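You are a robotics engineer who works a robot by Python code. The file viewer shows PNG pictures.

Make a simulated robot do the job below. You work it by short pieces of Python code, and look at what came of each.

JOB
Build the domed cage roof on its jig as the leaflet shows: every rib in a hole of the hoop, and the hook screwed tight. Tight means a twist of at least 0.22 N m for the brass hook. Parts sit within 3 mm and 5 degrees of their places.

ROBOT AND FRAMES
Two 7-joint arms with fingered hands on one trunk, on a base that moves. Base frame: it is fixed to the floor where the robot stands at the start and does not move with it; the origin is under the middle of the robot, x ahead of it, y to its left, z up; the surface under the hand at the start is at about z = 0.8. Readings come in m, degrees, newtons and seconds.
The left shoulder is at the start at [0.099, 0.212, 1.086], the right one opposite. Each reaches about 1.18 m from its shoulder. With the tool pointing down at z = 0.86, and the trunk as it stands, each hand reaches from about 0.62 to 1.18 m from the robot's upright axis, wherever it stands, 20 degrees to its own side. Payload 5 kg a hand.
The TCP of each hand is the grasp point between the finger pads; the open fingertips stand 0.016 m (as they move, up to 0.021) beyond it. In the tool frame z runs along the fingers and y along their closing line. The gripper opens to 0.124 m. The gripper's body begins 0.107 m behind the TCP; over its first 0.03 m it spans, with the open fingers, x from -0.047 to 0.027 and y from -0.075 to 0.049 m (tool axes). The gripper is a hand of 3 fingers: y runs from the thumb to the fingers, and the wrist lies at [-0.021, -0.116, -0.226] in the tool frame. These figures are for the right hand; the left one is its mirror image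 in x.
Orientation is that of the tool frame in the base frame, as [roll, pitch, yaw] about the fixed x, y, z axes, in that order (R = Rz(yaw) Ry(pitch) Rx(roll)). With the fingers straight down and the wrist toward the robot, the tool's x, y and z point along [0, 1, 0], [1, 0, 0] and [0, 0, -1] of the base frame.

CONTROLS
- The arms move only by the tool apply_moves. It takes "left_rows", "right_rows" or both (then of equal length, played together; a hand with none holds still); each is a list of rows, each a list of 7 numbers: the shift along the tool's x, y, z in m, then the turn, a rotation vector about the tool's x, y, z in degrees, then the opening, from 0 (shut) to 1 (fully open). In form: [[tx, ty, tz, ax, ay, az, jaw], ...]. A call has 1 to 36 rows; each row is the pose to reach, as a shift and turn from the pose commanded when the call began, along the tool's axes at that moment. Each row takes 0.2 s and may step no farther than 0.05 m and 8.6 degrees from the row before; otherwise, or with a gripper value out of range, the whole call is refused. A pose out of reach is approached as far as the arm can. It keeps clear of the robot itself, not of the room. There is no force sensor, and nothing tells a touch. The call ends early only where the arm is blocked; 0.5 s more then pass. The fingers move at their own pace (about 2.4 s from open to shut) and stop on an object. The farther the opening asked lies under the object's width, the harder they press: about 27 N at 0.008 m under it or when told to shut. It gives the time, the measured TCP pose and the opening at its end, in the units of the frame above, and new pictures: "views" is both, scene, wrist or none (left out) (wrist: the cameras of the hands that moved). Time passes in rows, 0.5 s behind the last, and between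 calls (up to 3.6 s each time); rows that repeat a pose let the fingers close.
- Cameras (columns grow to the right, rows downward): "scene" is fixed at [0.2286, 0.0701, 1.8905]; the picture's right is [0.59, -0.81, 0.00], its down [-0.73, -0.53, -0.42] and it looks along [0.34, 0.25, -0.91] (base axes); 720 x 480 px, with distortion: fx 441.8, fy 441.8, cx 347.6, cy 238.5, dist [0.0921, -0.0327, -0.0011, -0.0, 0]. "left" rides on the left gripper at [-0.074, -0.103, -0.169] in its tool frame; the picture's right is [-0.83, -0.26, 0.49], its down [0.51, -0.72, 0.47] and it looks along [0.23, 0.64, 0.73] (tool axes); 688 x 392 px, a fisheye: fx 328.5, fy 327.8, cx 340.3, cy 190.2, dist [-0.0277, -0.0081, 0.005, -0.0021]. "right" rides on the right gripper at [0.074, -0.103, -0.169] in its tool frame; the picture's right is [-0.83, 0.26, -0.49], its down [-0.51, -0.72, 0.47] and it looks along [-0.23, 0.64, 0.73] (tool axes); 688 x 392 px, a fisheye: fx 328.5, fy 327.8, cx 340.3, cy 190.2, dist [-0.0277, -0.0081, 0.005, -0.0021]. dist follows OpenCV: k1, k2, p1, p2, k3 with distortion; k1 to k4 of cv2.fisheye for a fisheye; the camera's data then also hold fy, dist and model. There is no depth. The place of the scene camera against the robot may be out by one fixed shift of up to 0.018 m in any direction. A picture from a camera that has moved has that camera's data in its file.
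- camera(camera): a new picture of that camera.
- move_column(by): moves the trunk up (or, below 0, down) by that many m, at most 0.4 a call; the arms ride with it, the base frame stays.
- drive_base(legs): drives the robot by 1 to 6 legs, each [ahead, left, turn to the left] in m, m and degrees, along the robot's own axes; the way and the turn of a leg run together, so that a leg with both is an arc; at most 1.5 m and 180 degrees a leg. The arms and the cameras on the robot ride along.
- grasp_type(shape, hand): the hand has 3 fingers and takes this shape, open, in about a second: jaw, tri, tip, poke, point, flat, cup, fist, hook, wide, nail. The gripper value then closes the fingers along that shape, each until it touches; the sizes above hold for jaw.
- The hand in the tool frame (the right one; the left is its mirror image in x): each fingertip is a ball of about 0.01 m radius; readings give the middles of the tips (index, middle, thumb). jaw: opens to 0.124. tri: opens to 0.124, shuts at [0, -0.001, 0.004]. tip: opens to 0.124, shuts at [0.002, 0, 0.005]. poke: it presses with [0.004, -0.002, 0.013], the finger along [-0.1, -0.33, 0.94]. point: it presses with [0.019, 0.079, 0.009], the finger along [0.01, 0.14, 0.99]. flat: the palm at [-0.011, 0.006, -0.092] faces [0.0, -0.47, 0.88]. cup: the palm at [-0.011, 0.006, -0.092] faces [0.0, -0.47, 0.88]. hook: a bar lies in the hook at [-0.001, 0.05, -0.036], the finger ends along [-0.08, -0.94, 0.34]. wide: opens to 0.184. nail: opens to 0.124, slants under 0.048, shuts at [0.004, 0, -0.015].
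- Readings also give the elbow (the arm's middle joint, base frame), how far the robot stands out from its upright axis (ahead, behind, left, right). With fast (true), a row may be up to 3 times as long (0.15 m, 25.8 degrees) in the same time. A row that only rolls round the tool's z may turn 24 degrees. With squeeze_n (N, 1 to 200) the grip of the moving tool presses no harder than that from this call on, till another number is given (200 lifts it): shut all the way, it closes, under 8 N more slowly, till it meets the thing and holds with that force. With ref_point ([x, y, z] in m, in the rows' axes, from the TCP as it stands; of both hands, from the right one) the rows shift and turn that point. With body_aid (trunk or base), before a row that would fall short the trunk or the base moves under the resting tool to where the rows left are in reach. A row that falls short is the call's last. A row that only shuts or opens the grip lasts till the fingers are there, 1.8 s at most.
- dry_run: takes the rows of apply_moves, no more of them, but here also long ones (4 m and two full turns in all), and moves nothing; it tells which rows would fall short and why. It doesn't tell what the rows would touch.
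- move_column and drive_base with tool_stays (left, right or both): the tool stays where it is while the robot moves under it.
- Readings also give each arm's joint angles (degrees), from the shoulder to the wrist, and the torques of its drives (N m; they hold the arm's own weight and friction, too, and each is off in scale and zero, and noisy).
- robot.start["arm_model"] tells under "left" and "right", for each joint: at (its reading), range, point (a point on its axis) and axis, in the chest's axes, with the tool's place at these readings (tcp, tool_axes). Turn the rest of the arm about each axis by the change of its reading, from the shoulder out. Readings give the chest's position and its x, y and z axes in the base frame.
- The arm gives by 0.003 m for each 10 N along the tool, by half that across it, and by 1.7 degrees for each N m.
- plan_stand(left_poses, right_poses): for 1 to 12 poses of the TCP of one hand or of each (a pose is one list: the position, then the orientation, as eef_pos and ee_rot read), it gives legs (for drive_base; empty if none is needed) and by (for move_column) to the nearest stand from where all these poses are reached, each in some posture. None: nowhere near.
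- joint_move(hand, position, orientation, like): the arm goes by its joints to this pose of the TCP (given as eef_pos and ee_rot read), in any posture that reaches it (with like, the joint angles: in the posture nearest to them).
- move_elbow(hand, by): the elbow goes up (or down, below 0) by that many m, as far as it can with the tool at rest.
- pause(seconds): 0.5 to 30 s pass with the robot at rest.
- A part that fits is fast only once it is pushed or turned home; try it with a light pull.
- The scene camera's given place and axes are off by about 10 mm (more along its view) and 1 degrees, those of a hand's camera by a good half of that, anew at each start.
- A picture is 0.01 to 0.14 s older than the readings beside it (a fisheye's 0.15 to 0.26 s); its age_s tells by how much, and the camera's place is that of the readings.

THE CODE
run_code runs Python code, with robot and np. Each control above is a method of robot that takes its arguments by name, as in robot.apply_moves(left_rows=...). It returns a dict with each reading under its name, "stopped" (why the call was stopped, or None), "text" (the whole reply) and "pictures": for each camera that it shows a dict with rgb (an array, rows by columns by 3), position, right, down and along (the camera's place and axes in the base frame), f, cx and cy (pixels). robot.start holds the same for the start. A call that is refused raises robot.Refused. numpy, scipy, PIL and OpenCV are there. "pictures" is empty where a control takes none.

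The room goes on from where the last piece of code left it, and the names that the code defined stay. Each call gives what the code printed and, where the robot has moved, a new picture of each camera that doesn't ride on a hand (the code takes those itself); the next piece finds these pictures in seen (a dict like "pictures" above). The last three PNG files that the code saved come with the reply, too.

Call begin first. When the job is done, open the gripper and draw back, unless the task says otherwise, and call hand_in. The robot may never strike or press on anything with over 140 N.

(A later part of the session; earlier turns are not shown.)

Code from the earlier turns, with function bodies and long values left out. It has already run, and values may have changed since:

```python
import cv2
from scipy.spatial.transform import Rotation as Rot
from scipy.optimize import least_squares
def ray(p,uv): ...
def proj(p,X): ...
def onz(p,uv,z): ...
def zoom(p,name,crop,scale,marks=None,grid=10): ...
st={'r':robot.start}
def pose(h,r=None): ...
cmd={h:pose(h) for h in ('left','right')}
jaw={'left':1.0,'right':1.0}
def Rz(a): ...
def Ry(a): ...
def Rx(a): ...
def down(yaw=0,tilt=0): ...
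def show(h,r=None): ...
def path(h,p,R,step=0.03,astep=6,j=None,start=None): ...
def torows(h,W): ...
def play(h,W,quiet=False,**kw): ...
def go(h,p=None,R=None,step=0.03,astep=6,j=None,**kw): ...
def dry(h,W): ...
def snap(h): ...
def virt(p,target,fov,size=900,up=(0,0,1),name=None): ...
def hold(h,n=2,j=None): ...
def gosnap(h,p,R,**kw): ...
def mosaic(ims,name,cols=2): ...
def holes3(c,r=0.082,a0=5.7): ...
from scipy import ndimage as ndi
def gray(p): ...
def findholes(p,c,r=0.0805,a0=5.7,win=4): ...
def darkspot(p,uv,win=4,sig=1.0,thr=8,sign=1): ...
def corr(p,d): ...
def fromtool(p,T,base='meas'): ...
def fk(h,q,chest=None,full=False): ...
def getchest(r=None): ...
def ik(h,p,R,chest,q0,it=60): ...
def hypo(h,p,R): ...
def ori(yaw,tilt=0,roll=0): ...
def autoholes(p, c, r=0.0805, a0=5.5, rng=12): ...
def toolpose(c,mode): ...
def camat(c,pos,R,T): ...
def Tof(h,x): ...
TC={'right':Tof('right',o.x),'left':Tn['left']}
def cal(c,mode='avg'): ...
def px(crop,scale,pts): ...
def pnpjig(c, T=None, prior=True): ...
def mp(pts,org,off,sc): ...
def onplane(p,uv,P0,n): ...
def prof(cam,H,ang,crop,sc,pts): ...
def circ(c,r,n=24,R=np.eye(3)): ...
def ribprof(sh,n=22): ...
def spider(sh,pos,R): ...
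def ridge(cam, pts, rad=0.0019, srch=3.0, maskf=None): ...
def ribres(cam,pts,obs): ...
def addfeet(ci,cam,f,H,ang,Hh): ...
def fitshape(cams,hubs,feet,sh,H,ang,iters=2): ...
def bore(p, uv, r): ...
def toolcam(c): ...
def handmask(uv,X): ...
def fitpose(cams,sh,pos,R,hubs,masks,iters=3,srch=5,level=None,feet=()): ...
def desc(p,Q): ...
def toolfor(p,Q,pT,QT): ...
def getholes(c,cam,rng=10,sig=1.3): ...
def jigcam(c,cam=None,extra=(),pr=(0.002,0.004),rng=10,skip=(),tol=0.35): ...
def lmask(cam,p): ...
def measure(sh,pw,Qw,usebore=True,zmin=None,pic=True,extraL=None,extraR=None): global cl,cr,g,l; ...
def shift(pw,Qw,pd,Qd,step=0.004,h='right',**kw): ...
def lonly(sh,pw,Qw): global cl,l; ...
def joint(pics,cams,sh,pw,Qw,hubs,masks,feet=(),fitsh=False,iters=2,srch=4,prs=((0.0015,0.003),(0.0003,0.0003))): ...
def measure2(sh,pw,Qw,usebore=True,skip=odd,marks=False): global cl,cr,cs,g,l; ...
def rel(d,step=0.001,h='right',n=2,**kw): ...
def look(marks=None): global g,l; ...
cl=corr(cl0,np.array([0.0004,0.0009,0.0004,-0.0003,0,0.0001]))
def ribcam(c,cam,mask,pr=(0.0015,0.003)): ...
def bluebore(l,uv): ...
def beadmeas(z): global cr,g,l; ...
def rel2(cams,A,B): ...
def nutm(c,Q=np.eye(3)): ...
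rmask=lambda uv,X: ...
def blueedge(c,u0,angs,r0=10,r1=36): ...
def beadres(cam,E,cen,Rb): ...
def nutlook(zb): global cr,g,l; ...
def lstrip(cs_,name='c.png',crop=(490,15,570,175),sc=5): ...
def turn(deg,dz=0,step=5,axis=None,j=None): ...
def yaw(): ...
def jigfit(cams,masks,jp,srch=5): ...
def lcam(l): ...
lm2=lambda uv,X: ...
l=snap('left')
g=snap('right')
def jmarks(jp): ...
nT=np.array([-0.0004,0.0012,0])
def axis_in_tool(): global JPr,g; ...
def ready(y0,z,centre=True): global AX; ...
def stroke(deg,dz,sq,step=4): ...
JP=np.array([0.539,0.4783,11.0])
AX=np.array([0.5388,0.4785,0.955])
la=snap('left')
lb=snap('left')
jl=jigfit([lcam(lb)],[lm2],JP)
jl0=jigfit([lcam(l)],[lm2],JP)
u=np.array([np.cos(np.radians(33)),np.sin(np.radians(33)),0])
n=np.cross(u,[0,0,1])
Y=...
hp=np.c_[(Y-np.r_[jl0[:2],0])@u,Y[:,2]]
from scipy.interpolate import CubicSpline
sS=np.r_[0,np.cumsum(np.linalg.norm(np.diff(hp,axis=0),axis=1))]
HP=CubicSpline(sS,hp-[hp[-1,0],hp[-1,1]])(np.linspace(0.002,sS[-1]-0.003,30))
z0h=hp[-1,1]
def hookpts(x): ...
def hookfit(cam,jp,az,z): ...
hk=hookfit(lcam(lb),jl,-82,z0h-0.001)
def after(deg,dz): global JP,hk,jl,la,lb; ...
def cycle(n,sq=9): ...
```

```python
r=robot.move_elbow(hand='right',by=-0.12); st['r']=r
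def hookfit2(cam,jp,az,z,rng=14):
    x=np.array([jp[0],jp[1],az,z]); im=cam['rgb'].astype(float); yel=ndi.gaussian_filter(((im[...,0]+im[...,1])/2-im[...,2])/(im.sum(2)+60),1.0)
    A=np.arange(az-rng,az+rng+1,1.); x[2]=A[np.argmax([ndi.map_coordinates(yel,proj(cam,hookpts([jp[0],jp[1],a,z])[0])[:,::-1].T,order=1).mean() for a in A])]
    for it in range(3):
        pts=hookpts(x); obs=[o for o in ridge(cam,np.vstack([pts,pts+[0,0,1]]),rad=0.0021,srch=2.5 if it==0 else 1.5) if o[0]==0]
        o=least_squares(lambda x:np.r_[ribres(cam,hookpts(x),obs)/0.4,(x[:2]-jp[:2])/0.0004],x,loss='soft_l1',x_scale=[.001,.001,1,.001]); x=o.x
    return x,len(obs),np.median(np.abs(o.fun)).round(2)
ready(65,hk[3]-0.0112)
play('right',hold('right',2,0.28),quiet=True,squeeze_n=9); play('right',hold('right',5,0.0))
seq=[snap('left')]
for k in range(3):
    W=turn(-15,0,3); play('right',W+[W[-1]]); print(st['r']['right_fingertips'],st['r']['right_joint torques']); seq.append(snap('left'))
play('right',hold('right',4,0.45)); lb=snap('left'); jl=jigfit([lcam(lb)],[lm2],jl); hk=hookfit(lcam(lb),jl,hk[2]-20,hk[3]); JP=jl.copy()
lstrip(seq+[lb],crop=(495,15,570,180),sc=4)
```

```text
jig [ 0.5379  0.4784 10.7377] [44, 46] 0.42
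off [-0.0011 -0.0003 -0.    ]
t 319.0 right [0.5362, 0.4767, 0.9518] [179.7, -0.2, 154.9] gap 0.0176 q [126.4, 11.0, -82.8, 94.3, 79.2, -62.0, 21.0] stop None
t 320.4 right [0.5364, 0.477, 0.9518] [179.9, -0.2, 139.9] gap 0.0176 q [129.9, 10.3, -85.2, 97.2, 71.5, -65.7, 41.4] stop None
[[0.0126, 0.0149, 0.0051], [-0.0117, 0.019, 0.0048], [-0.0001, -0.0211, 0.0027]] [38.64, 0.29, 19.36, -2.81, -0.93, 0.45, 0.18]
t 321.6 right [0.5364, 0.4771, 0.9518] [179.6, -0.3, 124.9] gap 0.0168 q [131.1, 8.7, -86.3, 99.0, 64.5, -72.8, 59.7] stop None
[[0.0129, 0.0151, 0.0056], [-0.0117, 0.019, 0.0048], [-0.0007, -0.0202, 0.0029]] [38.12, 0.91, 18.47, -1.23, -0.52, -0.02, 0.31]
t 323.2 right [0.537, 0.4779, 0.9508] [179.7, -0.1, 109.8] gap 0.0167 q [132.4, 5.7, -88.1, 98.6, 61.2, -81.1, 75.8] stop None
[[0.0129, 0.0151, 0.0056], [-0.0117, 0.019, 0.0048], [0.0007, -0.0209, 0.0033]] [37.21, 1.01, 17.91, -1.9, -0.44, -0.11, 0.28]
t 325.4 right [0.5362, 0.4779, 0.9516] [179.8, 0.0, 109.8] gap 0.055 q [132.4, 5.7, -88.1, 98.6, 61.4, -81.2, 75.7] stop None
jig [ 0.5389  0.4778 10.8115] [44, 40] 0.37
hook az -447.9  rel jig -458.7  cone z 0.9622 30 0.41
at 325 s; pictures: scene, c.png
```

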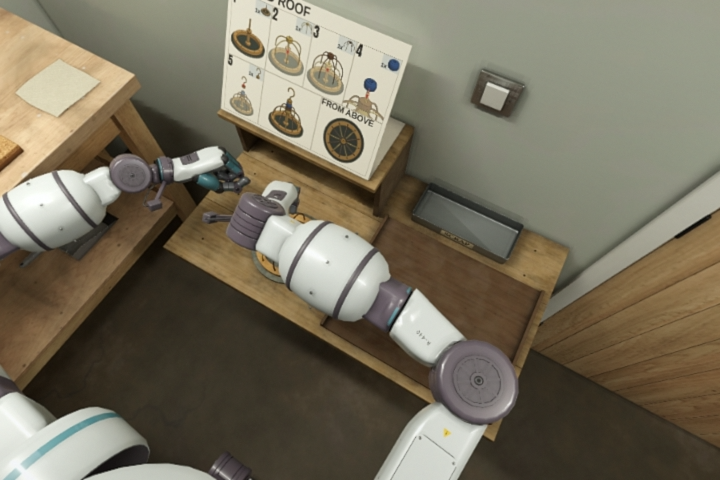

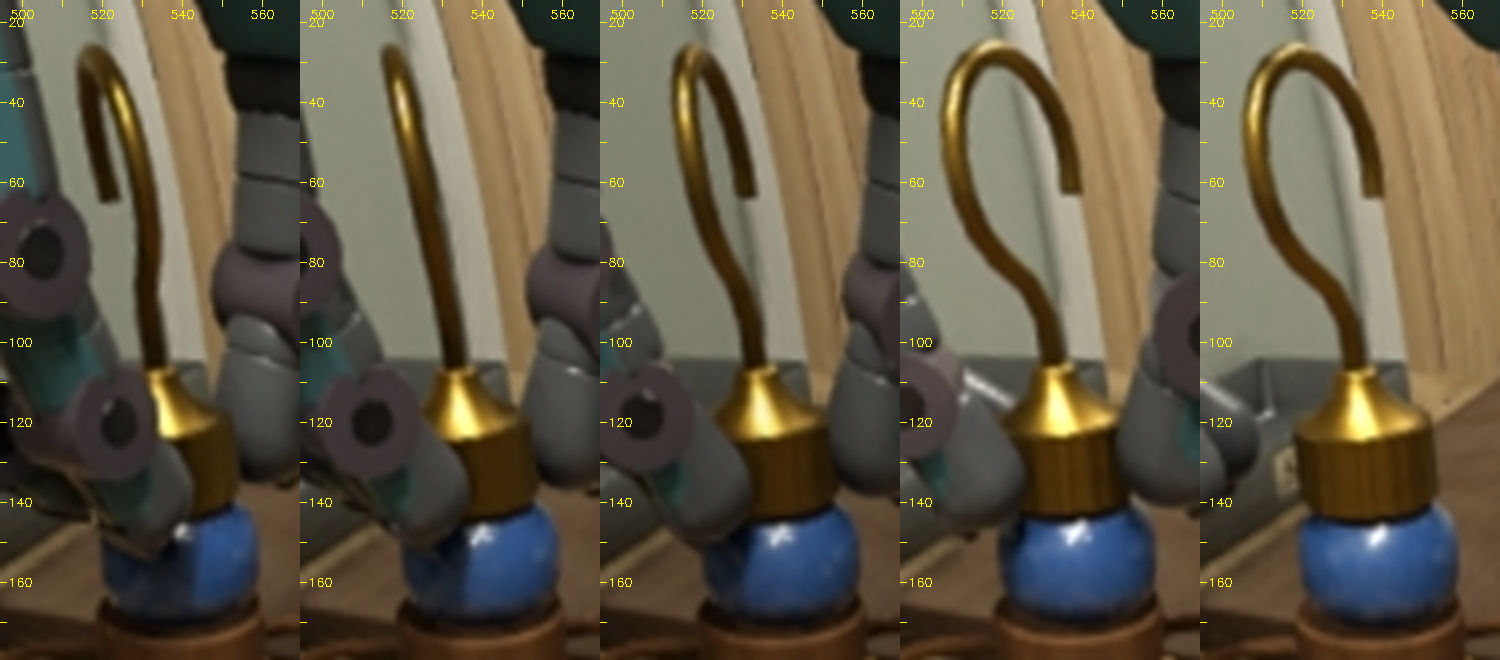

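```python
def after(deg,dz):
    global la,lb,jl,hk,JP
    lprev=lb; la=snap('left'); play('right',hold('right',4,0.45),quiet=True); lb=snap('left')
    jl=jigfit([lcam(lb)],[lm2],jl); JP=jl.copy()
    c=[hookfit2(lcam(lb),jl,hk[2]-deg+o,hk[3]+dz,12) for o in(4,28,52,76) if o<deg+12]
    print([(round(hk[2]-x[2]),n_,m) for x,n_,m in c])
    sc=[m+ (30-n_)*0.03+0.004*abs(hk[2]-x[2]-deg+4) for x,n_,m in c]; hk=c[int(np.argmin(sc))][0]; print('hook az %.1f z %.4f'%(hk[2],hk[3]))
    mosaic([zoom(lprev,None,(485,15,575,180),4),zoom(la,None,(485,15,575,180),4),zoom(lb,None,(485,15,575,180),4,marks=proj(cl,hookpts(hk)[0][::3]))],'c.png',3)
def cycle(n,deg=90,sq=9):
    for i in range(n):
        if st['r']['right_joint angles'][0]>140:
            r=robot.move_elbow(hand='right',by=-0.1); st['r']=r
        a0,j0=hk[2],jl[2]
        ready(25+deg,hk[3]-0.0108); stroke(deg,-0.0004,sq); after(deg,-0.0004)
        print('== turned',round(a0-hk[2],1),'jig',round(jl[2]-j0,2))
        if a0-hk[2]<deg-18 or abs(jl[2]-j0)>1.5: return True
    return False
cycle(3)
```

```text
jig [ 0.538   0.4772 10.7356] [51, 42] 0.61
off [ 0.0004 -0.      0.    ]
grip 0.0161 [[0.0118, 0.0174, 0.0047], [-0.0117, 0.0179, 0.0059], [-0.0002, -0.0211, 0.0035]] [40.96, -2.33, 16.84, 1.8, 0.86, 0.76, 0.49]
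t 338.4 right [0.5377, 0.4776, 0.9522] [180.0, -0.2, 114.7] gap 0.0173 q [133.9, 6.8, -89.2, 98.8, 63.5, -76.9, 71.4] stop None
end  [[0.0125, 0.0163, 0.0036], [-0.0117, 0.0179, 0.0059], [-0.0004, -0.0199, 0.0039]] [38.62, -0.25, 19.38, -1.72, -0.65, 1.14, 0.53]
jig [ 0.5389  0.4779 10.8607] [45, 40] 0.41
[(86, 24, np.float64(0.7)), (86, 24, np.float64(0.69)), (35, 23, np.float64(1.11)), (35, 22, np.float64(0.86))]
hook az -534.4 z 0.9629
== turned 86.4 jig 0.05
jig [ 0.5385  0.4771 10.7695] [52, 41] 0.44
off [-0.0003 -0.0009 -0.    ]
grip 0.0198 [[0.0114, 0.0164, 0.0049], [-0.0119, 0.0186, 0.0053], [0.001, -0.0208, 0.0031]] [42.17, -1.56, 17.27, 1.32, 0.87, 0.68, 0.38]
t 353.1 right [0.5378, 0.4764, 0.9526] [179.6, -0.2, 115.0] gap 0.0186 q [134.5, 7.0, -90.7, 99.1, 63.8, -75.3, 72.1] stop None
end  [[0.0114, 0.0164, 0.0049], [-0.0129, 0.0196, 0.0049], [-0.0004, -0.0193, 0.0032]] [36.65, 2.39, 17.29, -3.08, -0.79, -0.63, 0.24]
jig [ 0.5391  0.4773 10.8478] [43, 40] 0.41
[(89, 22, np.float64(0.46)), (68, 11, np.float64(0.87)), (38, 18, np.float64(0.79)), (29, 14, np.float64(0.48))]
hook az -623.8 z 0.9621
== turned 89.5 jig -0.01
jig [ 0.537   0.4769 11.0354] [51, 44] 0.63
off [0.0004 0.0001 0.    ]
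grip 0.0181 [[0.0115, 0.0158, 0.0047], [-0.0117, 0.0183, 0.0044], [-0.0002, -0.0209, 0.0041]] [42.52, -1.54, 18.79, 1.09, 0.95, 0.78, 0.27]
t 368.2 right [0.5371, 0.4767, 0.9517] [180.0, -0.1, 114.9] gap 0.0185 q [136.2, 6.8, -92.4, 98.9, 65.3, -73.9, 72.8] stop None
end  [[0.0125, 0.0169, 0.0051], [-0.011, 0.0198, 0.0051], [0.0007, -0.0204, 0.0032]] [38.23, 2.94, 17.55, -4.31, -0.88, -0.76, 0.15]
jig [ 0.5389  0.4779 10.7485] [43, 40] 0.38
[(89, 30, np.float64(0.51)), (89, 30, np.float64(0.51)), (43, 25, np.float64(0.87)), (29, 20, np.float64(0.61))]
hook az -712.6 z 0.9618
== turned 88.8 jig -0.1
at 371 s; pictures: scene, c.png
```

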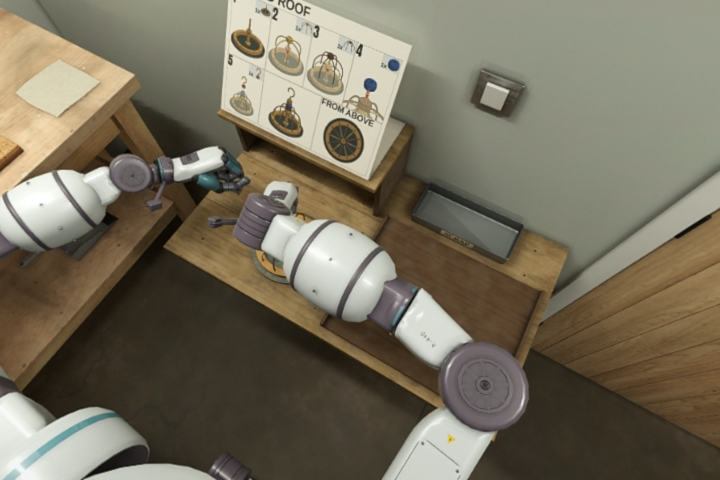

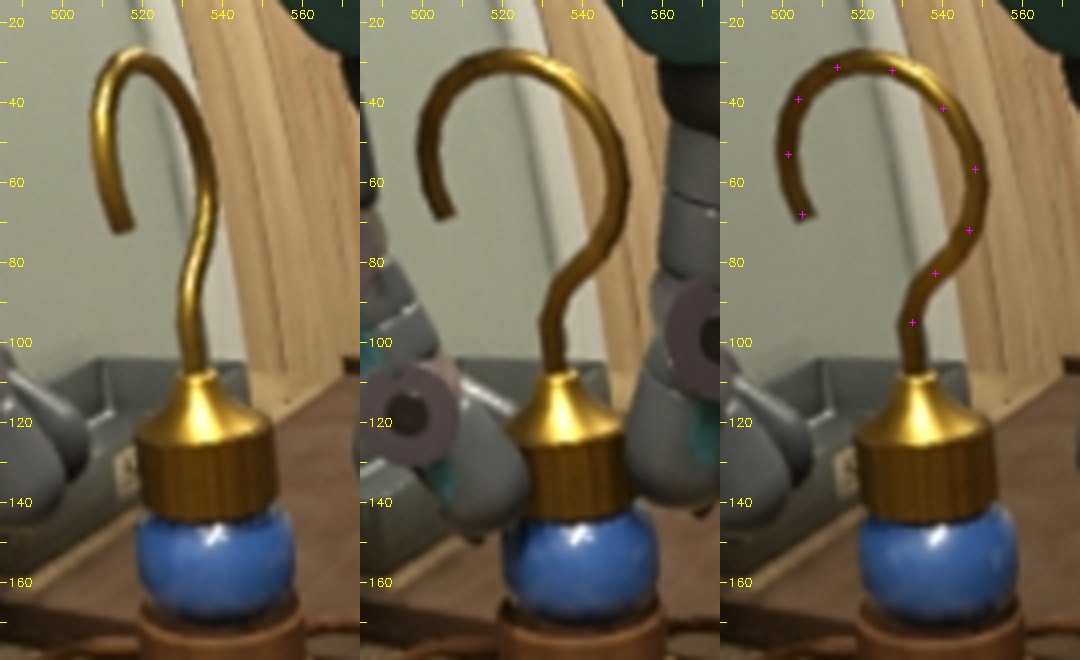

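```python
cycle(3)
```

```text
jig [ 0.537   0.4772 10.738 ] [51, 43] 0.42
off [-0.0003  0.     -0.    ]
grip 0.0183 [[0.0119, 0.0174, 0.0056], [-0.0125, 0.0189, 0.0044], [0.0002, -0.0201, 0.0044]] [42.89, -2.14, 18.19, 0.7, 1.03, 0.94, 0.23]
t 383.5 right [0.5375, 0.4772, 0.9527] [179.6, -0.3, 114.7] gap 0.0182 q [138.3, 6.8, -94.7, 99.1, 66.5, -71.7, 74.2] stop None
end  [[0.0119, 0.0184, 0.0056], [-0.0132, 0.019, 0.0051], [0.0016, -0.0187, 0.0025]] [35.99, 2.36, 15.66, -3.94, -0.66, -0.51, 0.16]
jig [ 0.5392  0.4775 10.9418] [44, 39] 0.24
[(90, 26, np.float64(0.3)), (70, 18, np.float64(0.69)), (34, 18, np.float64(1.08)), (33, 18, np.float64(1.14))]
hook az -803.0 z 0.9609
== turned 90.4 jig 0.19
jig [ 0.5389  0.4762 10.8089] [52, 43] 0.66
off [ 0.0009 -0.0001  0.    ]
grip 0.0201 [[0.0138, 0.0182, 0.0058], [-0.0122, 0.0177, 0.0053], [0.0003, -0.0209, 0.0028]] [42.53, -0.26, 18.05, -0.64, 0.73, 0.65, 0.24]
t 398.6 right [0.5385, 0.4774, 0.9504] [179.6, -0.3, 114.8] gap 0.0205 q [140.6, 6.7, -96.7, 99.1, 68.0, -69.7, 74.8] stop None
end  [[0.0138, 0.0182, 0.0058], [-0.0128, 0.0183, 0.0051], [0.0003, -0.0209, 0.0028]] [38.17, 2.18, 17.71, -5.14, -0.71, 0.13, 0.15]
jig [ 0.5388  0.4779 10.729 ] [42, 40] 0.37
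[(88, 25, np.float64(0.58)), (88, 25, np.float64(0.94)), (44, 23, np.float64(0.81)), (27, 22, np.float64(1.52))]
hook az -891.0 z 0.9616
== turned 88.0 jig -0.21
jig [ 0.5379  0.4768 10.5957] [50, 44] 0.7
off [-0.0004  0.0001  0.    ]
grip 0.0175 [[0.013, 0.0163, 0.0054], [-0.012, 0.0181, 0.0047], [0.0009, -0.0207, 0.0044]] [41.79, -3.02, 18.3, 2.1, 0.68, 0.73, 0.39]
t 414.7 right [0.5369, 0.4784, 0.9509] [179.8, -0.2, 115.1] gap 0.0168 q [128.6, 6.6, -84.2, 98.9, 59.6, -81.2, 68.6] stop None
end  [[0.0124, 0.0162, 0.0047], [-0.0127, 0.0191, 0.0048], [0.0009, -0.0207, 0.0044]] [37.86, -0.85, 18.32, -0.78, -0.55, -0.19, 0.22]
jig [ 0.5387  0.478  10.86  ] [42, 40] 0.36
[(89, 21, np.float64(0.43)), (45, 14, np.float64(0.51)), (40, 14, np.float64(0.66)), (23, 7, np.float64(0.85))]
hook az -980.1 z 0.9610
== turned 89.1 jig 0.13
at 417 s; pictures: scene, c.png
```

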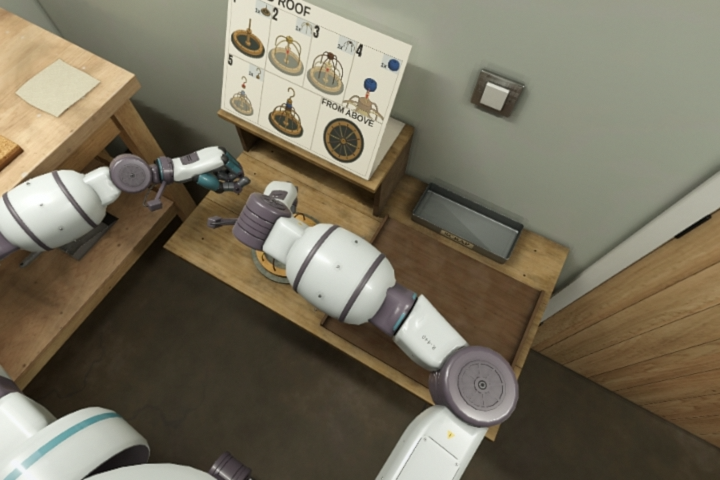

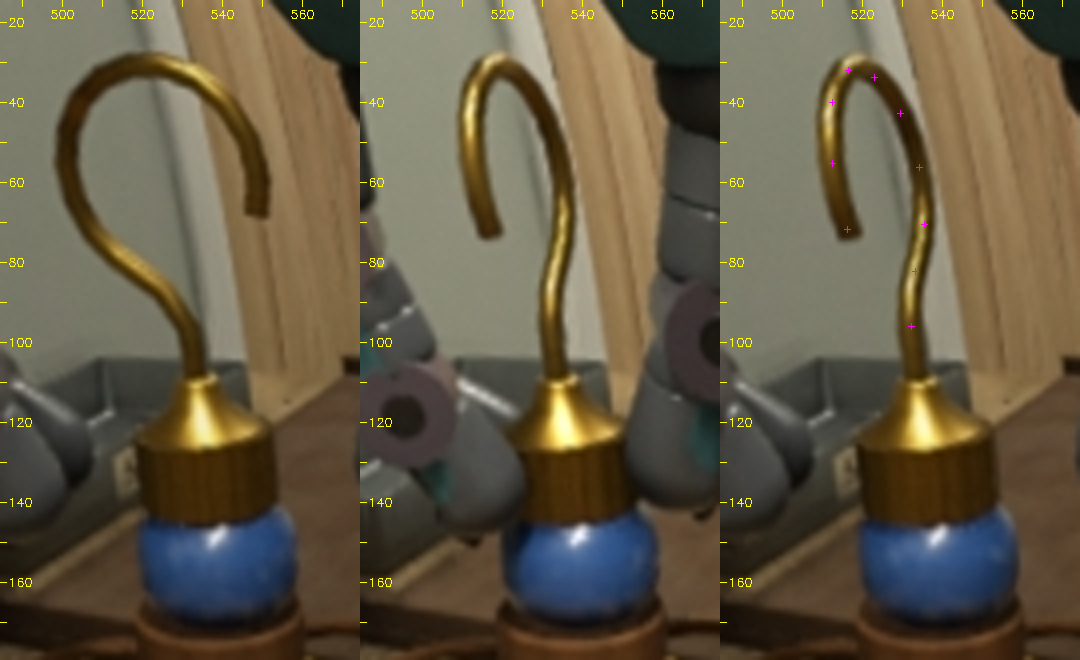

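```python
cycle(3)
```

```text
jig [ 0.5386  0.4766 10.7288] [50, 41] 0.6
off [0.0001 0.0001 0.    ]
grip 0.0174 [[0.0124, 0.0169, 0.0051], [-0.013, 0.0191, 0.0053], [0.0011, -0.0213, 0.0043]] [42.1, -2.2, 17.85, 2.65, 0.81, 0.98, 0.36]
t 429.4 right [0.5373, 0.4785, 0.9509] [179.7, 0.0, 114.8] gap 0.018 q [129.8, 6.6, -85.7, 98.9, 60.4, -80.1, 69.5] stop None
end  [[0.0124, 0.0169, 0.0051], [-0.0121, 0.019, 0.0047], [0.0003, -0.0212, 0.0029]] [37.81, 2.37, 19.06, -3.59, -1.26, 0.31, 0.16]
jig [ 0.5387  0.4777 10.8224] [43, 40] 0.22
[(89, 30, np.float64(0.72)), (89, 30, np.float64(0.7)), (46, 28, np.float64(1.22)), (35, 20, np.float64(0.73))]
hook az -1069.5 z 0.9605
== turned 89.4 jig -0.04
jig [ 0.5379  0.4778 10.7292] [49, 38] 0.35
off [-0.0005  0.0006  0.    ]
grip 0.0174 [[0.0121, 0.0168, 0.0047], [-0.0119, 0.0179, 0.005], [0.0002, -0.0218, 0.0036]] [41.78, -2.73, 17.52, 1.59, 0.9, 0.85, 0.3]
t 444.6 right [0.5373, 0.477, 0.9503] [179.5, 0.2, 115.0] gap 0.0167 q [131.4, 6.8, -87.5, 99.0, 61.4, -78.5, 70.4] stop None
end  [[0.0126, 0.0171, 0.0052], [-0.0119, 0.0179, 0.005], [0.0009, -0.0209, 0.0038]] [38.18, -0.18, 18.06, -2.25, -0.5, 0.3, 0.36]
jig [ 0.5388  0.4776 11.0009] [45, 41] 0.35
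[(91, 24, np.float64(0.31)), (47, 14, np.float64(1.01)), (41, 20, np.float64(1.14)), (39, 16, np.float64(0.72))]
hook az -1160.0 z 0.9603
== turned 90.5 jig 0.18
jig [ 0.538   0.4764 10.8068] [51, 44] 0.58
off [ 0.0001 -0.0013 -0.    ]
grip 0.0204 [[0.0123, 0.0166, 0.0049], [-0.0116, 0.0182, 0.0048], [0.0006, -0.0207, 0.0023]] [42.22, -0.76, 17.47, 1.85, 0.63, 0.38, 0.42]
t 459.9 right [0.5377, 0.4762, 0.9491] [179.6, -0.2, 114.9] gap 0.0195 q [133.7, 7.0, -89.6, 99.1, 63.2, -76.3, 71.6] stop None
end  [[0.0123, 0.0178, 0.005], [-0.0118, 0.0185, 0.005], [0.0014, -0.0201, 0.0035]] [37.51, 2.32, 17.43, -2.77, -0.79, -0.31, 0.21]
jig [ 0.5388  0.4775 10.7835] [44, 40] 0.38
[(90, 26, np.float64(0.83)), (90, 25, np.float64(0.78)), (48, 22, np.float64(0.7)), (30, 23, np.float64(1.68))]
hook az -1249.8 z 0.9604
== turned 89.8 jig -0.22
at 462 s; pictures: scene, c.png
```

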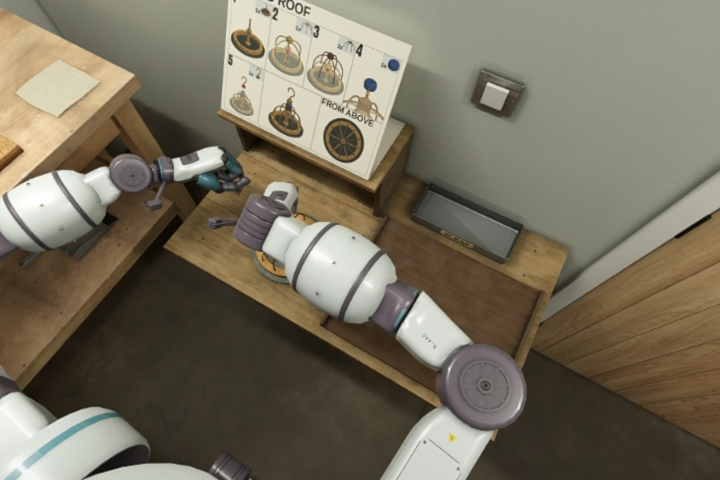

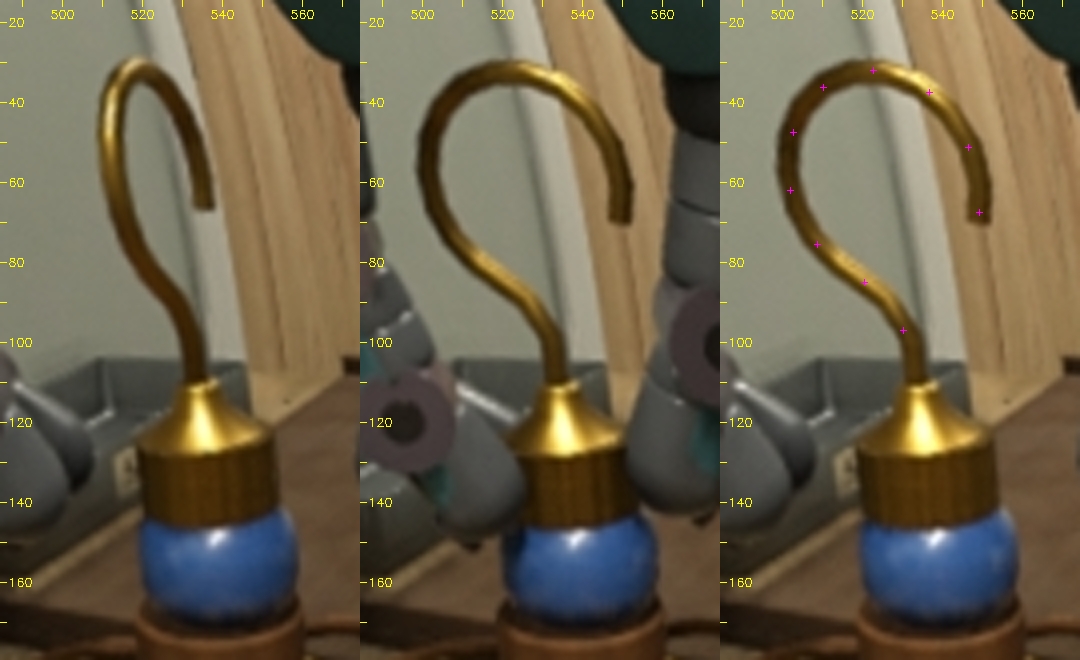

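```python
cycle(3)
```

```text
jig [ 0.5378  0.4763 10.574 ] [52, 39] 0.44
off [0.0007 0.0001 0.    ]
grip 0.0168 [[0.0126, 0.0158, 0.0048], [-0.0131, 0.0192, 0.0046], [0.0004, -0.0212, 0.0046]] [42.48, -1.62, 17.92, 0.73, 0.59, 0.87, 0.27]
t 475.2 right [0.5383, 0.4785, 0.9506] [179.7, 0.0, 115.2] gap 0.0176 q [134.2, 6.9, -91.1, 98.8, 63.9, -74.7, 71.7] stop None
end  [[0.0126, 0.0158, 0.0048], [-0.0131, 0.0192, 0.0046], [0.0003, -0.0209, 0.003]] [38.19, 3.33, 16.12, -4.8, -1.4, -1.02, 0.15]
jig [ 0.5389  0.4775 10.778 ] [42, 40] 0.4
[(79, 21, np.float64(0.21)), (53, 16, np.float64(0.7)), (53, 16, np.float64(0.76)), (42, 9, np.float64(0.36))]
hook az -1328.4 z 0.9609
== turned 78.5 jig -0.01
jig [ 0.5381  0.4762 10.5679] [48, 42] 0.4
off [-0.0012  0.0001 -0.    ]
grip 0.0218 [[0.012, 0.0173, 0.0048], [-0.0121, 0.0187, 0.0039], [0.0008, -0.0205, 0.0032]] [42.83, -0.3, 18.47, 0.33, 0.78, 0.81, 0.27]
t 490.2 right [0.5363, 0.4778, 0.9505] [179.7, -0.2, 115.2] gap 0.0168 q [136.3, 7.0, -92.5, 99.1, 65.2, -73.5, 72.7] stop None
end  [[0.0136, 0.0151, 0.005], [-0.0112, 0.02, 0.0044], [-0.0014, -0.0198, 0.0029]] [37.63, 3.3, 16.26, -4.2, -0.78, -0.71, 0.11]
jig [ 0.5388  0.4777 10.7597] [41, 41] 0.42
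[(133, 7, np.float64(0.71)), (37, 7, np.float64(0.57)), (23, 14, np.float64(1.1)), (8, 20, np.float64(0.31))]
hook az -1335.9 z 0.9604
== turned 7.6 jig -0.02
at 492 s; pictures: scene, c.png
```

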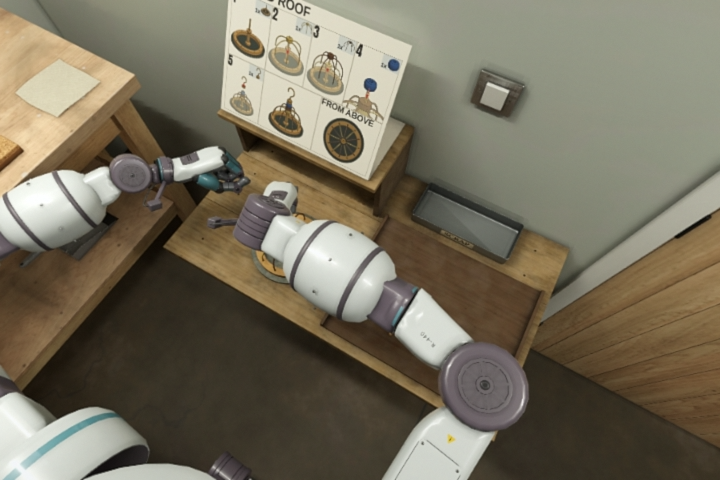

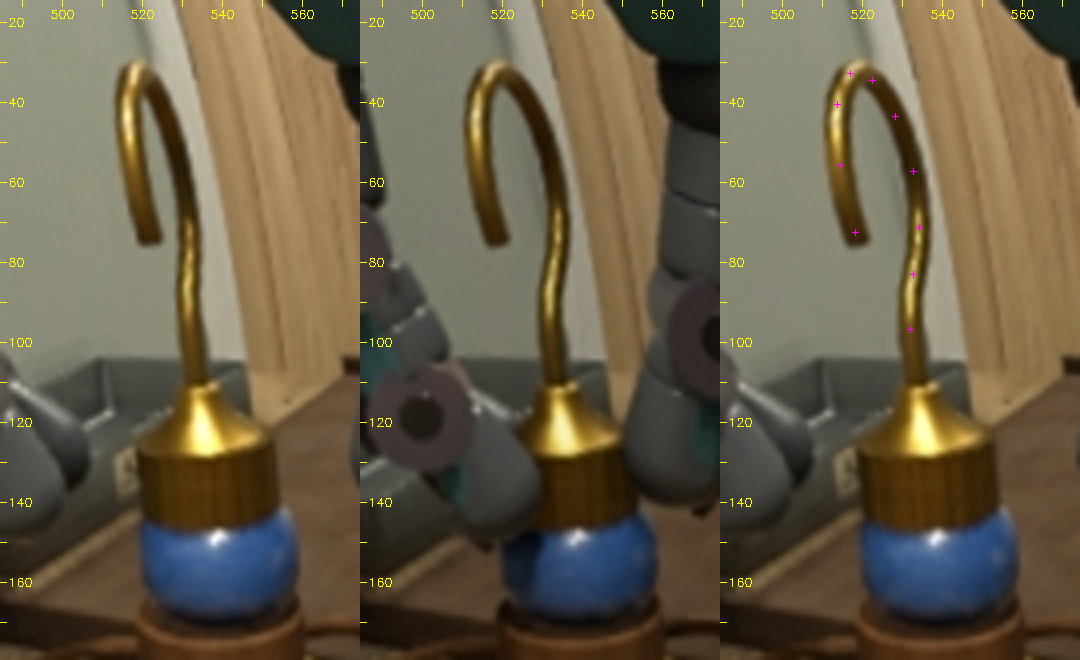

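```python
def tq(n=10):
    T=[];Q=[]
    for i in range(n):
        r=robot.pause(seconds=0.5); st['r']=r; T.append(r['right_joint torques']); Q.append(r['right_joint angles'])
    return np.mean(T,0),np.std(T,0),np.mean(Q,0)
def wrench(dT,q,sd):
    P_,Rt,pts,axs=fk('right',q,None,True); J=np.vstack([np.cross(axs,P_+Rt@[0,0.001,0.005]-pts).T,axs.T])
    A=J.T/sd[:,None]; w,*_=np.linalg.lstsq(A,dT/sd,rcond=None); C=np.linalg.inv(A.T@A)
    return w,np.sqrt(np.diag(C))
r=robot.move_elbow(hand='right',by=-0.08); st['r']=r
ready(55,0.9495)
T0,S0,Q0=tq(14); print(T0,S0)
play('right',hold('right',2,0.28),quiet=True,squeeze_n=18); play('right',hold('right',5,0.0))
REC=[]
def rec(tag,n=12):
    T,S_,Q=tq(n); a=snap('right'); b=snap('left'); REC.append(dict(tag=tag,T=T,Q=Q,g=a,l=b,cmd=yaw()))
    w,sd=wrench(T-T0,Q,np.maximum(S0,0.03)*np.sqrt(1/14+1/n))
    x,n_,m=hookfit2(lcam(b),jl,hk[2]-3,hk[3],12)
    print(tag,'cmd yaw %.1f read %.2f'%(yaw(),(st['r']['right_ee_rot'][2]-90)),'wrench',w.round(2),'sd',sd[5].round(2),'hook %.1f'%x[2],m,st['r']['right_fingertips']); return x
rec('grip')
for k in range(3):
    W=turn(-3,0,1); play('right',W+[W[-1]],quiet=True); hk=rec('t%d'%k)
```

```text
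jig [ 0.5391  0.4767 10.623 ] [51, 37] 0.4
off [0.001  0.0006 0.    ]
[39.2371 -1.3936 19.1171 -0.0779 -0.5071  1.1329  0.3179] [0.2318 0.4581 0.478  0.4062 0.0677 0.0753 0.0566]
t 506.2 right [0.5377, 0.476, 0.9489] [179.5, -0.2, 144.6] gap 0.0184 q [122.8, 10.1, -78.5, 96.7, 68.9, -69.3, 33.4] stop None
grip cmd yaw 55.0 read 54.60 wrench [ 0.56 -0.81  0.51 -0.05 -0.14 -0.09] sd 0.05 hook -1336.2 0.33 [[0.0125, 0.0168, 0.0054], [-0.0129, 0.0188, 0.0051], [0.0004, -0.0211, 0.0036]]
t0 cmd yaw 52.0 read 51.90 wrench [ 0.35 -0.68 -0.48 -0.07  0.01 -0.03] sd 0.05 hook -1336.1 0.46 [[0.0121, 0.0156, 0.0054], [-0.0112, 0.0195, 0.0053], [0.0004, -0.0206, 0.0031]]
t1 cmd yaw 49.0 read 49.20 wrench [ 1.64 -1.56  0.28 -0.35 -0.03 -0.24] sd 0.04 hook -1336.4 0.43 [[0.0112, 0.0162, 0.0044], [-0.0112, 0.0195, 0.0053], [-0.0007, -0.0204, 0.0028]]
t2 cmd yaw 46.0 read 46.20 wrench [ 2.15 -0.88 -0.31 -0.25 -0.08 -0.31] sd 0.04 hook -1336.7 0.41 [[0.0122, 0.0164, 0.0055], [-0.0135, 0.0193, 0.0044], [0.0012, -0.0206, 0.0035]]
at 534 s; pictures: scene
```

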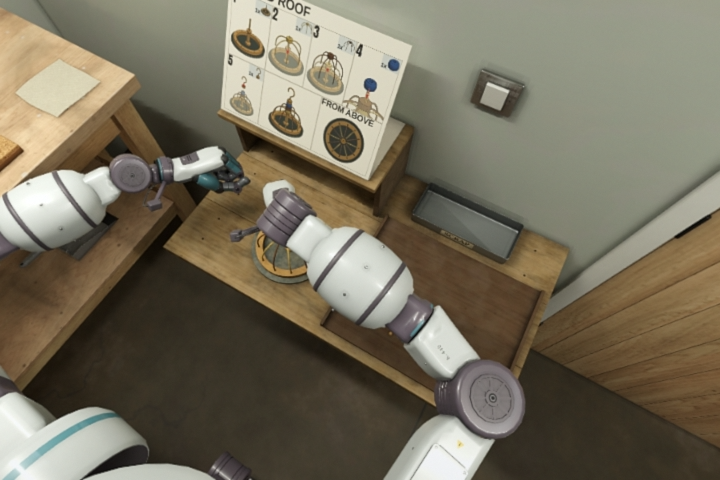

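```python
for k in range(3,5):
    W=turn(-3,0,1); play('right',W+[W[-1]],quiet=True); hk=rec('t%d'%k,20)
    if abs(wrench(REC[-1]['T']-T0,REC[-1]['Q'],S0)[0][5])>0.45: break
Ton=REC[-1]; e_on=st['r']['right_ee_rot']
play('right',hold('right',4,0.40),quiet=True)
T1,S1,Q1=tq(20); g_off=snap('right'); l_off=snap('left')
print('reading on/off',e_on,st['r']['right_ee_rot'])
print('wrench on-off',*wrench(Ton['T']-T1,Q1,np.maximum((S0+S1)/2,0.03)*np.sqrt(0.1)))
def camshift(a,b):
    # tool motion between two right pictures, from tracked static features (table and shelf)
    A=cv2.cvtColor(a['rgb'],cv2.COLOR_RGB2GRAY); B=cv2.cvtColor(b['rgb'],cv2.COLOR_RGB2GRAY)
    m=np.zeros_like(A); m[8:385,60:300]=255; m[8:110,300:420]=255; m[150:330,270:]=0
    f=cv2.goodFeaturesToTrack(A,300,0.01,6,mask=m); f2,s_,_=cv2.calcOpticalFlowPyrLK(A,B,f,None,winSize=(15,15))
    f=f[s_[:,0]==1,0]; f2=f2[s_[:,0]==1,0]; ca=cal(a); X=onz(ca,f,0.805)
    out=(X[:,0]<0.38)|(X[:,1]>0.79); X[out]=onz(ca,f[out],0.0).reshape(-1,3)
    ok=(ray(ca,f)[:,2]<-0.3)&(X[:,0]<0.69); X=X[ok]; f2=f2[ok]
    tp,tR=toolpose(a,'avg')
    o=least_squares(lambda x:(proj(camat(a,tp+x[:3],Rot.from_rotvec(x[3:]).as_matrix()@tR,TC['right']),X)-f2).ravel()/0.1,np.zeros(6),loss='cauchy',x_scale='jac')
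    sd=np.sqrt(np.diag(np.linalg.inv(o.jac.T@o.jac)))
    print('n',len(X),'shift mm',(o.x[:3]*1e3).round(2),'turn deg',np.degrees(o.x[3:]).round(3),'sd',np.degrees(sd[5]).round(3),'=> N m',round(np.degrees(o.x[5])/1.7,3))
camshift(Ton['g'],g_off)
jl=jigfit([lcam(l_off)],[lm2],jl); print(hookfit2(lcam(l_off),jl,hk[2],hk[3],8))
lstrip([REC[0]['l'],Ton['l'],l_off],crop=(485,15,575,180),sc=4)
```

```text
t3 cmd yaw 43.0 read 43.20 wrench [ 3.07 -0.87  3.21 -0.15 -0.06 -0.31] sd 0.04 hook -1337.0 0.37 [[0.012, 0.0165, 0.0039], [-0.0135, 0.0193, 0.0044], [-0.0007, -0.0203, 0.0029]]
t4 cmd yaw 40.0 read 40.00 wrench [ 1.63  0.72  3.62 -0.06 -0.23 -0.36] sd 0.04 hook -1337.1 0.47 [[0.0118, 0.0162, 0.0031], [-0.0135, 0.018, 0.0049], [-0.0001, -0.0203, 0.0027]]
reading on/off [179.9, -0.3, 130.0] [179.9, -0.2, 129.9]
wrench on-off [ 0.9895  0.193   4.9955  0.1036  0.0322 -0.1293] [0.3524 0.3995 0.1733 0.0999 0.0892 0.0359]
n 189 shift mm [-0.5 -0.7  0.5] turn deg [ 0.047  0.05  -0.184] sd 0.009 => N m -0.108
jig [ 0.5388  0.4776 10.6536] [39, 43] 0.41
(array([    0.5386,     0.4775, -1337.1585,     0.9601]), 23, np.float64(0.41))
at 569 s; pictures: scene, c.png
```

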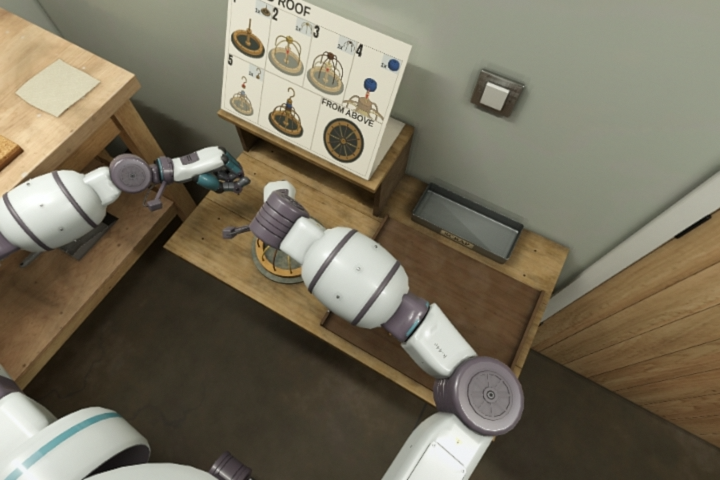

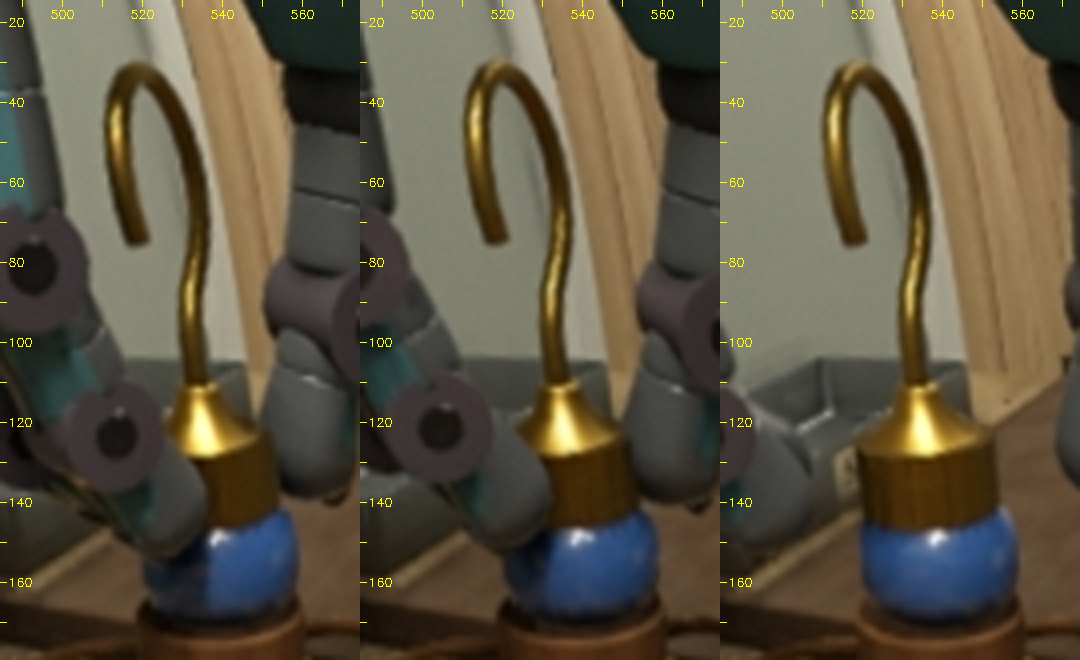

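```python
rel([0,0,0.0],n=0,quiet=True) if False else None
play('right',hold('right',3,0.55),quiet=True)
rel([0,0,0.105],step=0.01,quiet=True)
r=robot.grasp_type(shape='tip',hand='right'); st['r']=r; jaw['right']=1
play('right',hold('right',4,0.225),squeeze_n=200); print(st['r']['right_fingertips'])
alpha=hk[2]%180; print(alpha)
nT=np.array([0.001,-0.0003,0]); AX=np.r_[AX[:2],cmd['right'][0][2]]
W=turn(alpha+46-yaw(),0,6); dry('right',W); play('right',W+[W[-1]]*3)
a=axis_in_tool(); print(a)
l=snap('left'); zoom(l,'b.png',(420,0,660,200),4); zoom(g,'a.png',(200,150,420,392),4,marks=proj(cal(g),hookpts([JPr[0],JPr[1],hk[2],hk[3]])[0]));
```

```text
t 577.1 right [0.5373, 0.4763, 1.0548] [179.9, -0.2, 129.9] gap 0.0264 q [130.8, 7.4, -74.9, 95.2, 69.3, -80.2, 48.4] stop None
[[0.001, 0.0227, 0.0055], [-0.0131, -0.0055, -0.0576], [-0.0003, -0.0241, 0.0029]]
102.85781972262407
every row is in reach
right fingertips at the last pose, as now bent (base frame): [[0.519, 0.486, 1.05], [0.551, 0.485, 1.112], [0.56, 0.464, 1.052]]
t 581.8 right [0.5398, 0.4765, 1.0557] [-180.0, -0.2, -121.4] gap 0.0264 q [132.9, -6.5, -77.0, 53.9, 126.6, -99.9, -79.3] stop None
numpy/_core/fromnumeric.py:3860: RuntimeWarning: Mean of empty slice.
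  return _methods._mean(a, axis=axis, dtype=dtype,
numpy/_core/_methods.py:144: RuntimeWarning: invalid value encountered in scalar divide
  ret = ret.dtype.type(ret / rcount)
jig [ 0.5388  0.4777 10.7597] [0, 0] nan
[-0.0008  0.0016 -0.    ]
at 582 s; pictures: scene, b.png, a.png
```

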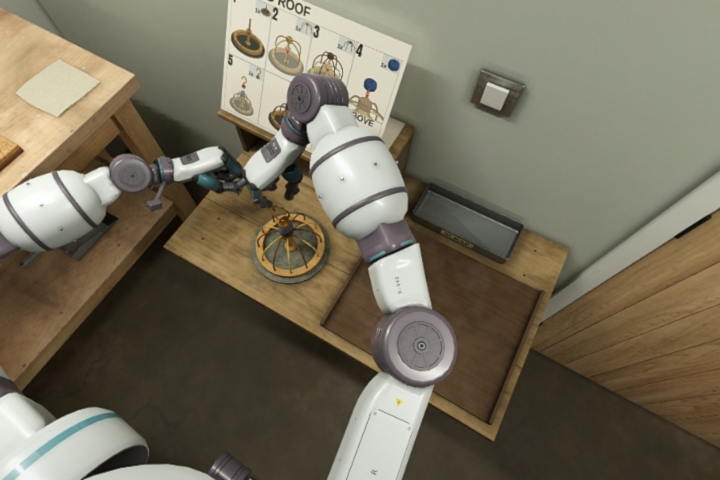

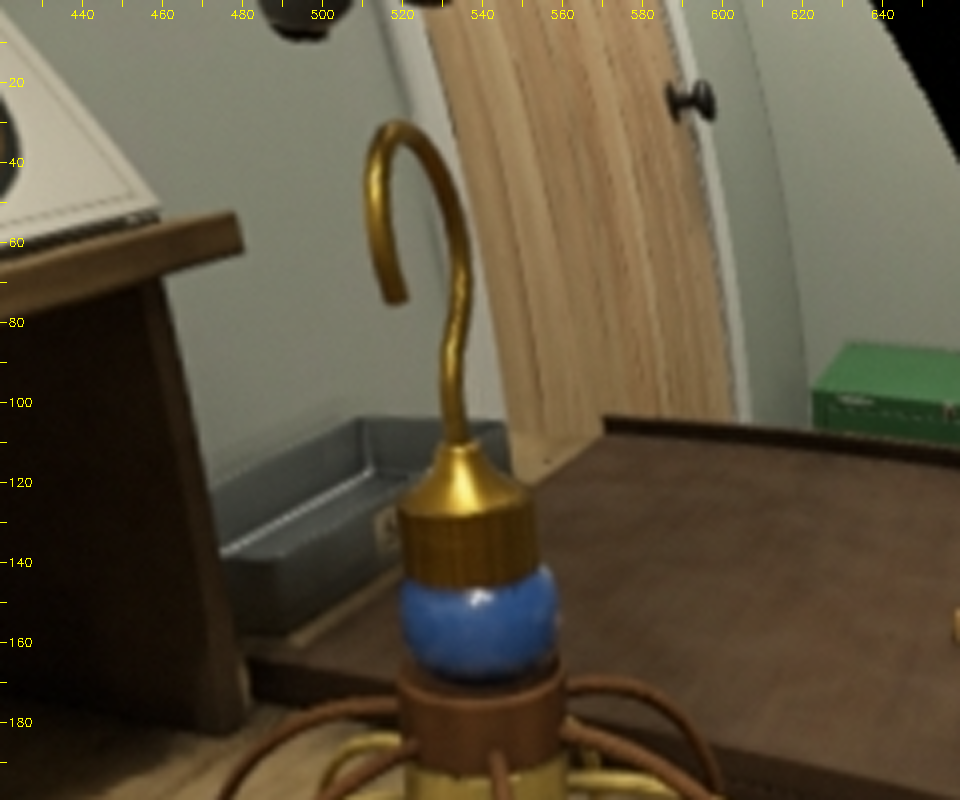

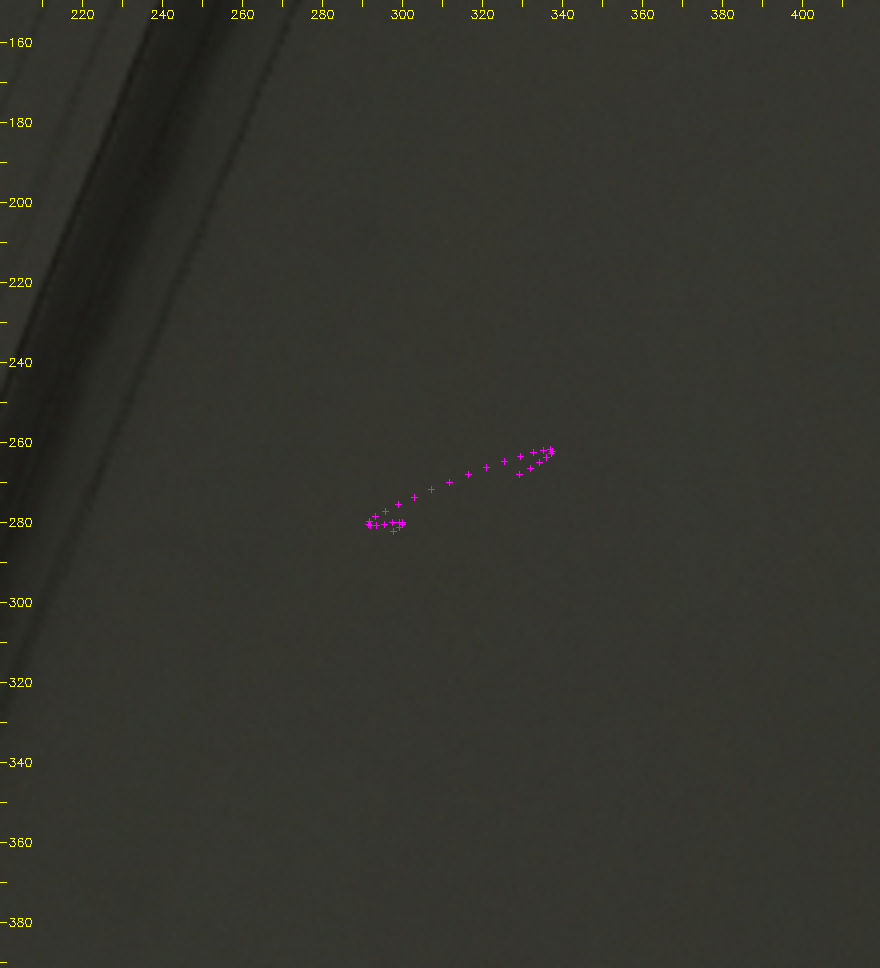

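```python
W=turn(138-yaw(),0,4); play('right',W,quiet=True)
play('right',hold('right',3,0.42),quiet=True)
zr_=hk[3]+0.0385+0.0015+0.0043; print(zr_)
rel([0,0,zr_-cmd['right'][0][2]],step=0.006,n=3); AX[2]=zr_
a=axis_in_tool(); print(a)
l=snap('left'); zoom(l,'b.png',(440,0,640,180),4); zoom(g,'a.png',(200,150,420,392),4,marks=proj(cal(g),hookpts([JPr[0],JPr[1],hk[2],hk[3]])[0]));
```

```text
1.0046732239156084
t 586.6 right [0.5382, 0.4766, 1.0053] [180.0, 0.2, -132.1] gap 0.0491 q [131.7, -1.4, -84.4, 62.6, 128.8, -86.4, -72.1] stop None
jig [ 0.538   0.4759 10.5543] [50, 48] 0.23
[ 0.0003  0.0004 -0.    ]
at 587 s; pictures: scene, b.png, a.png
```

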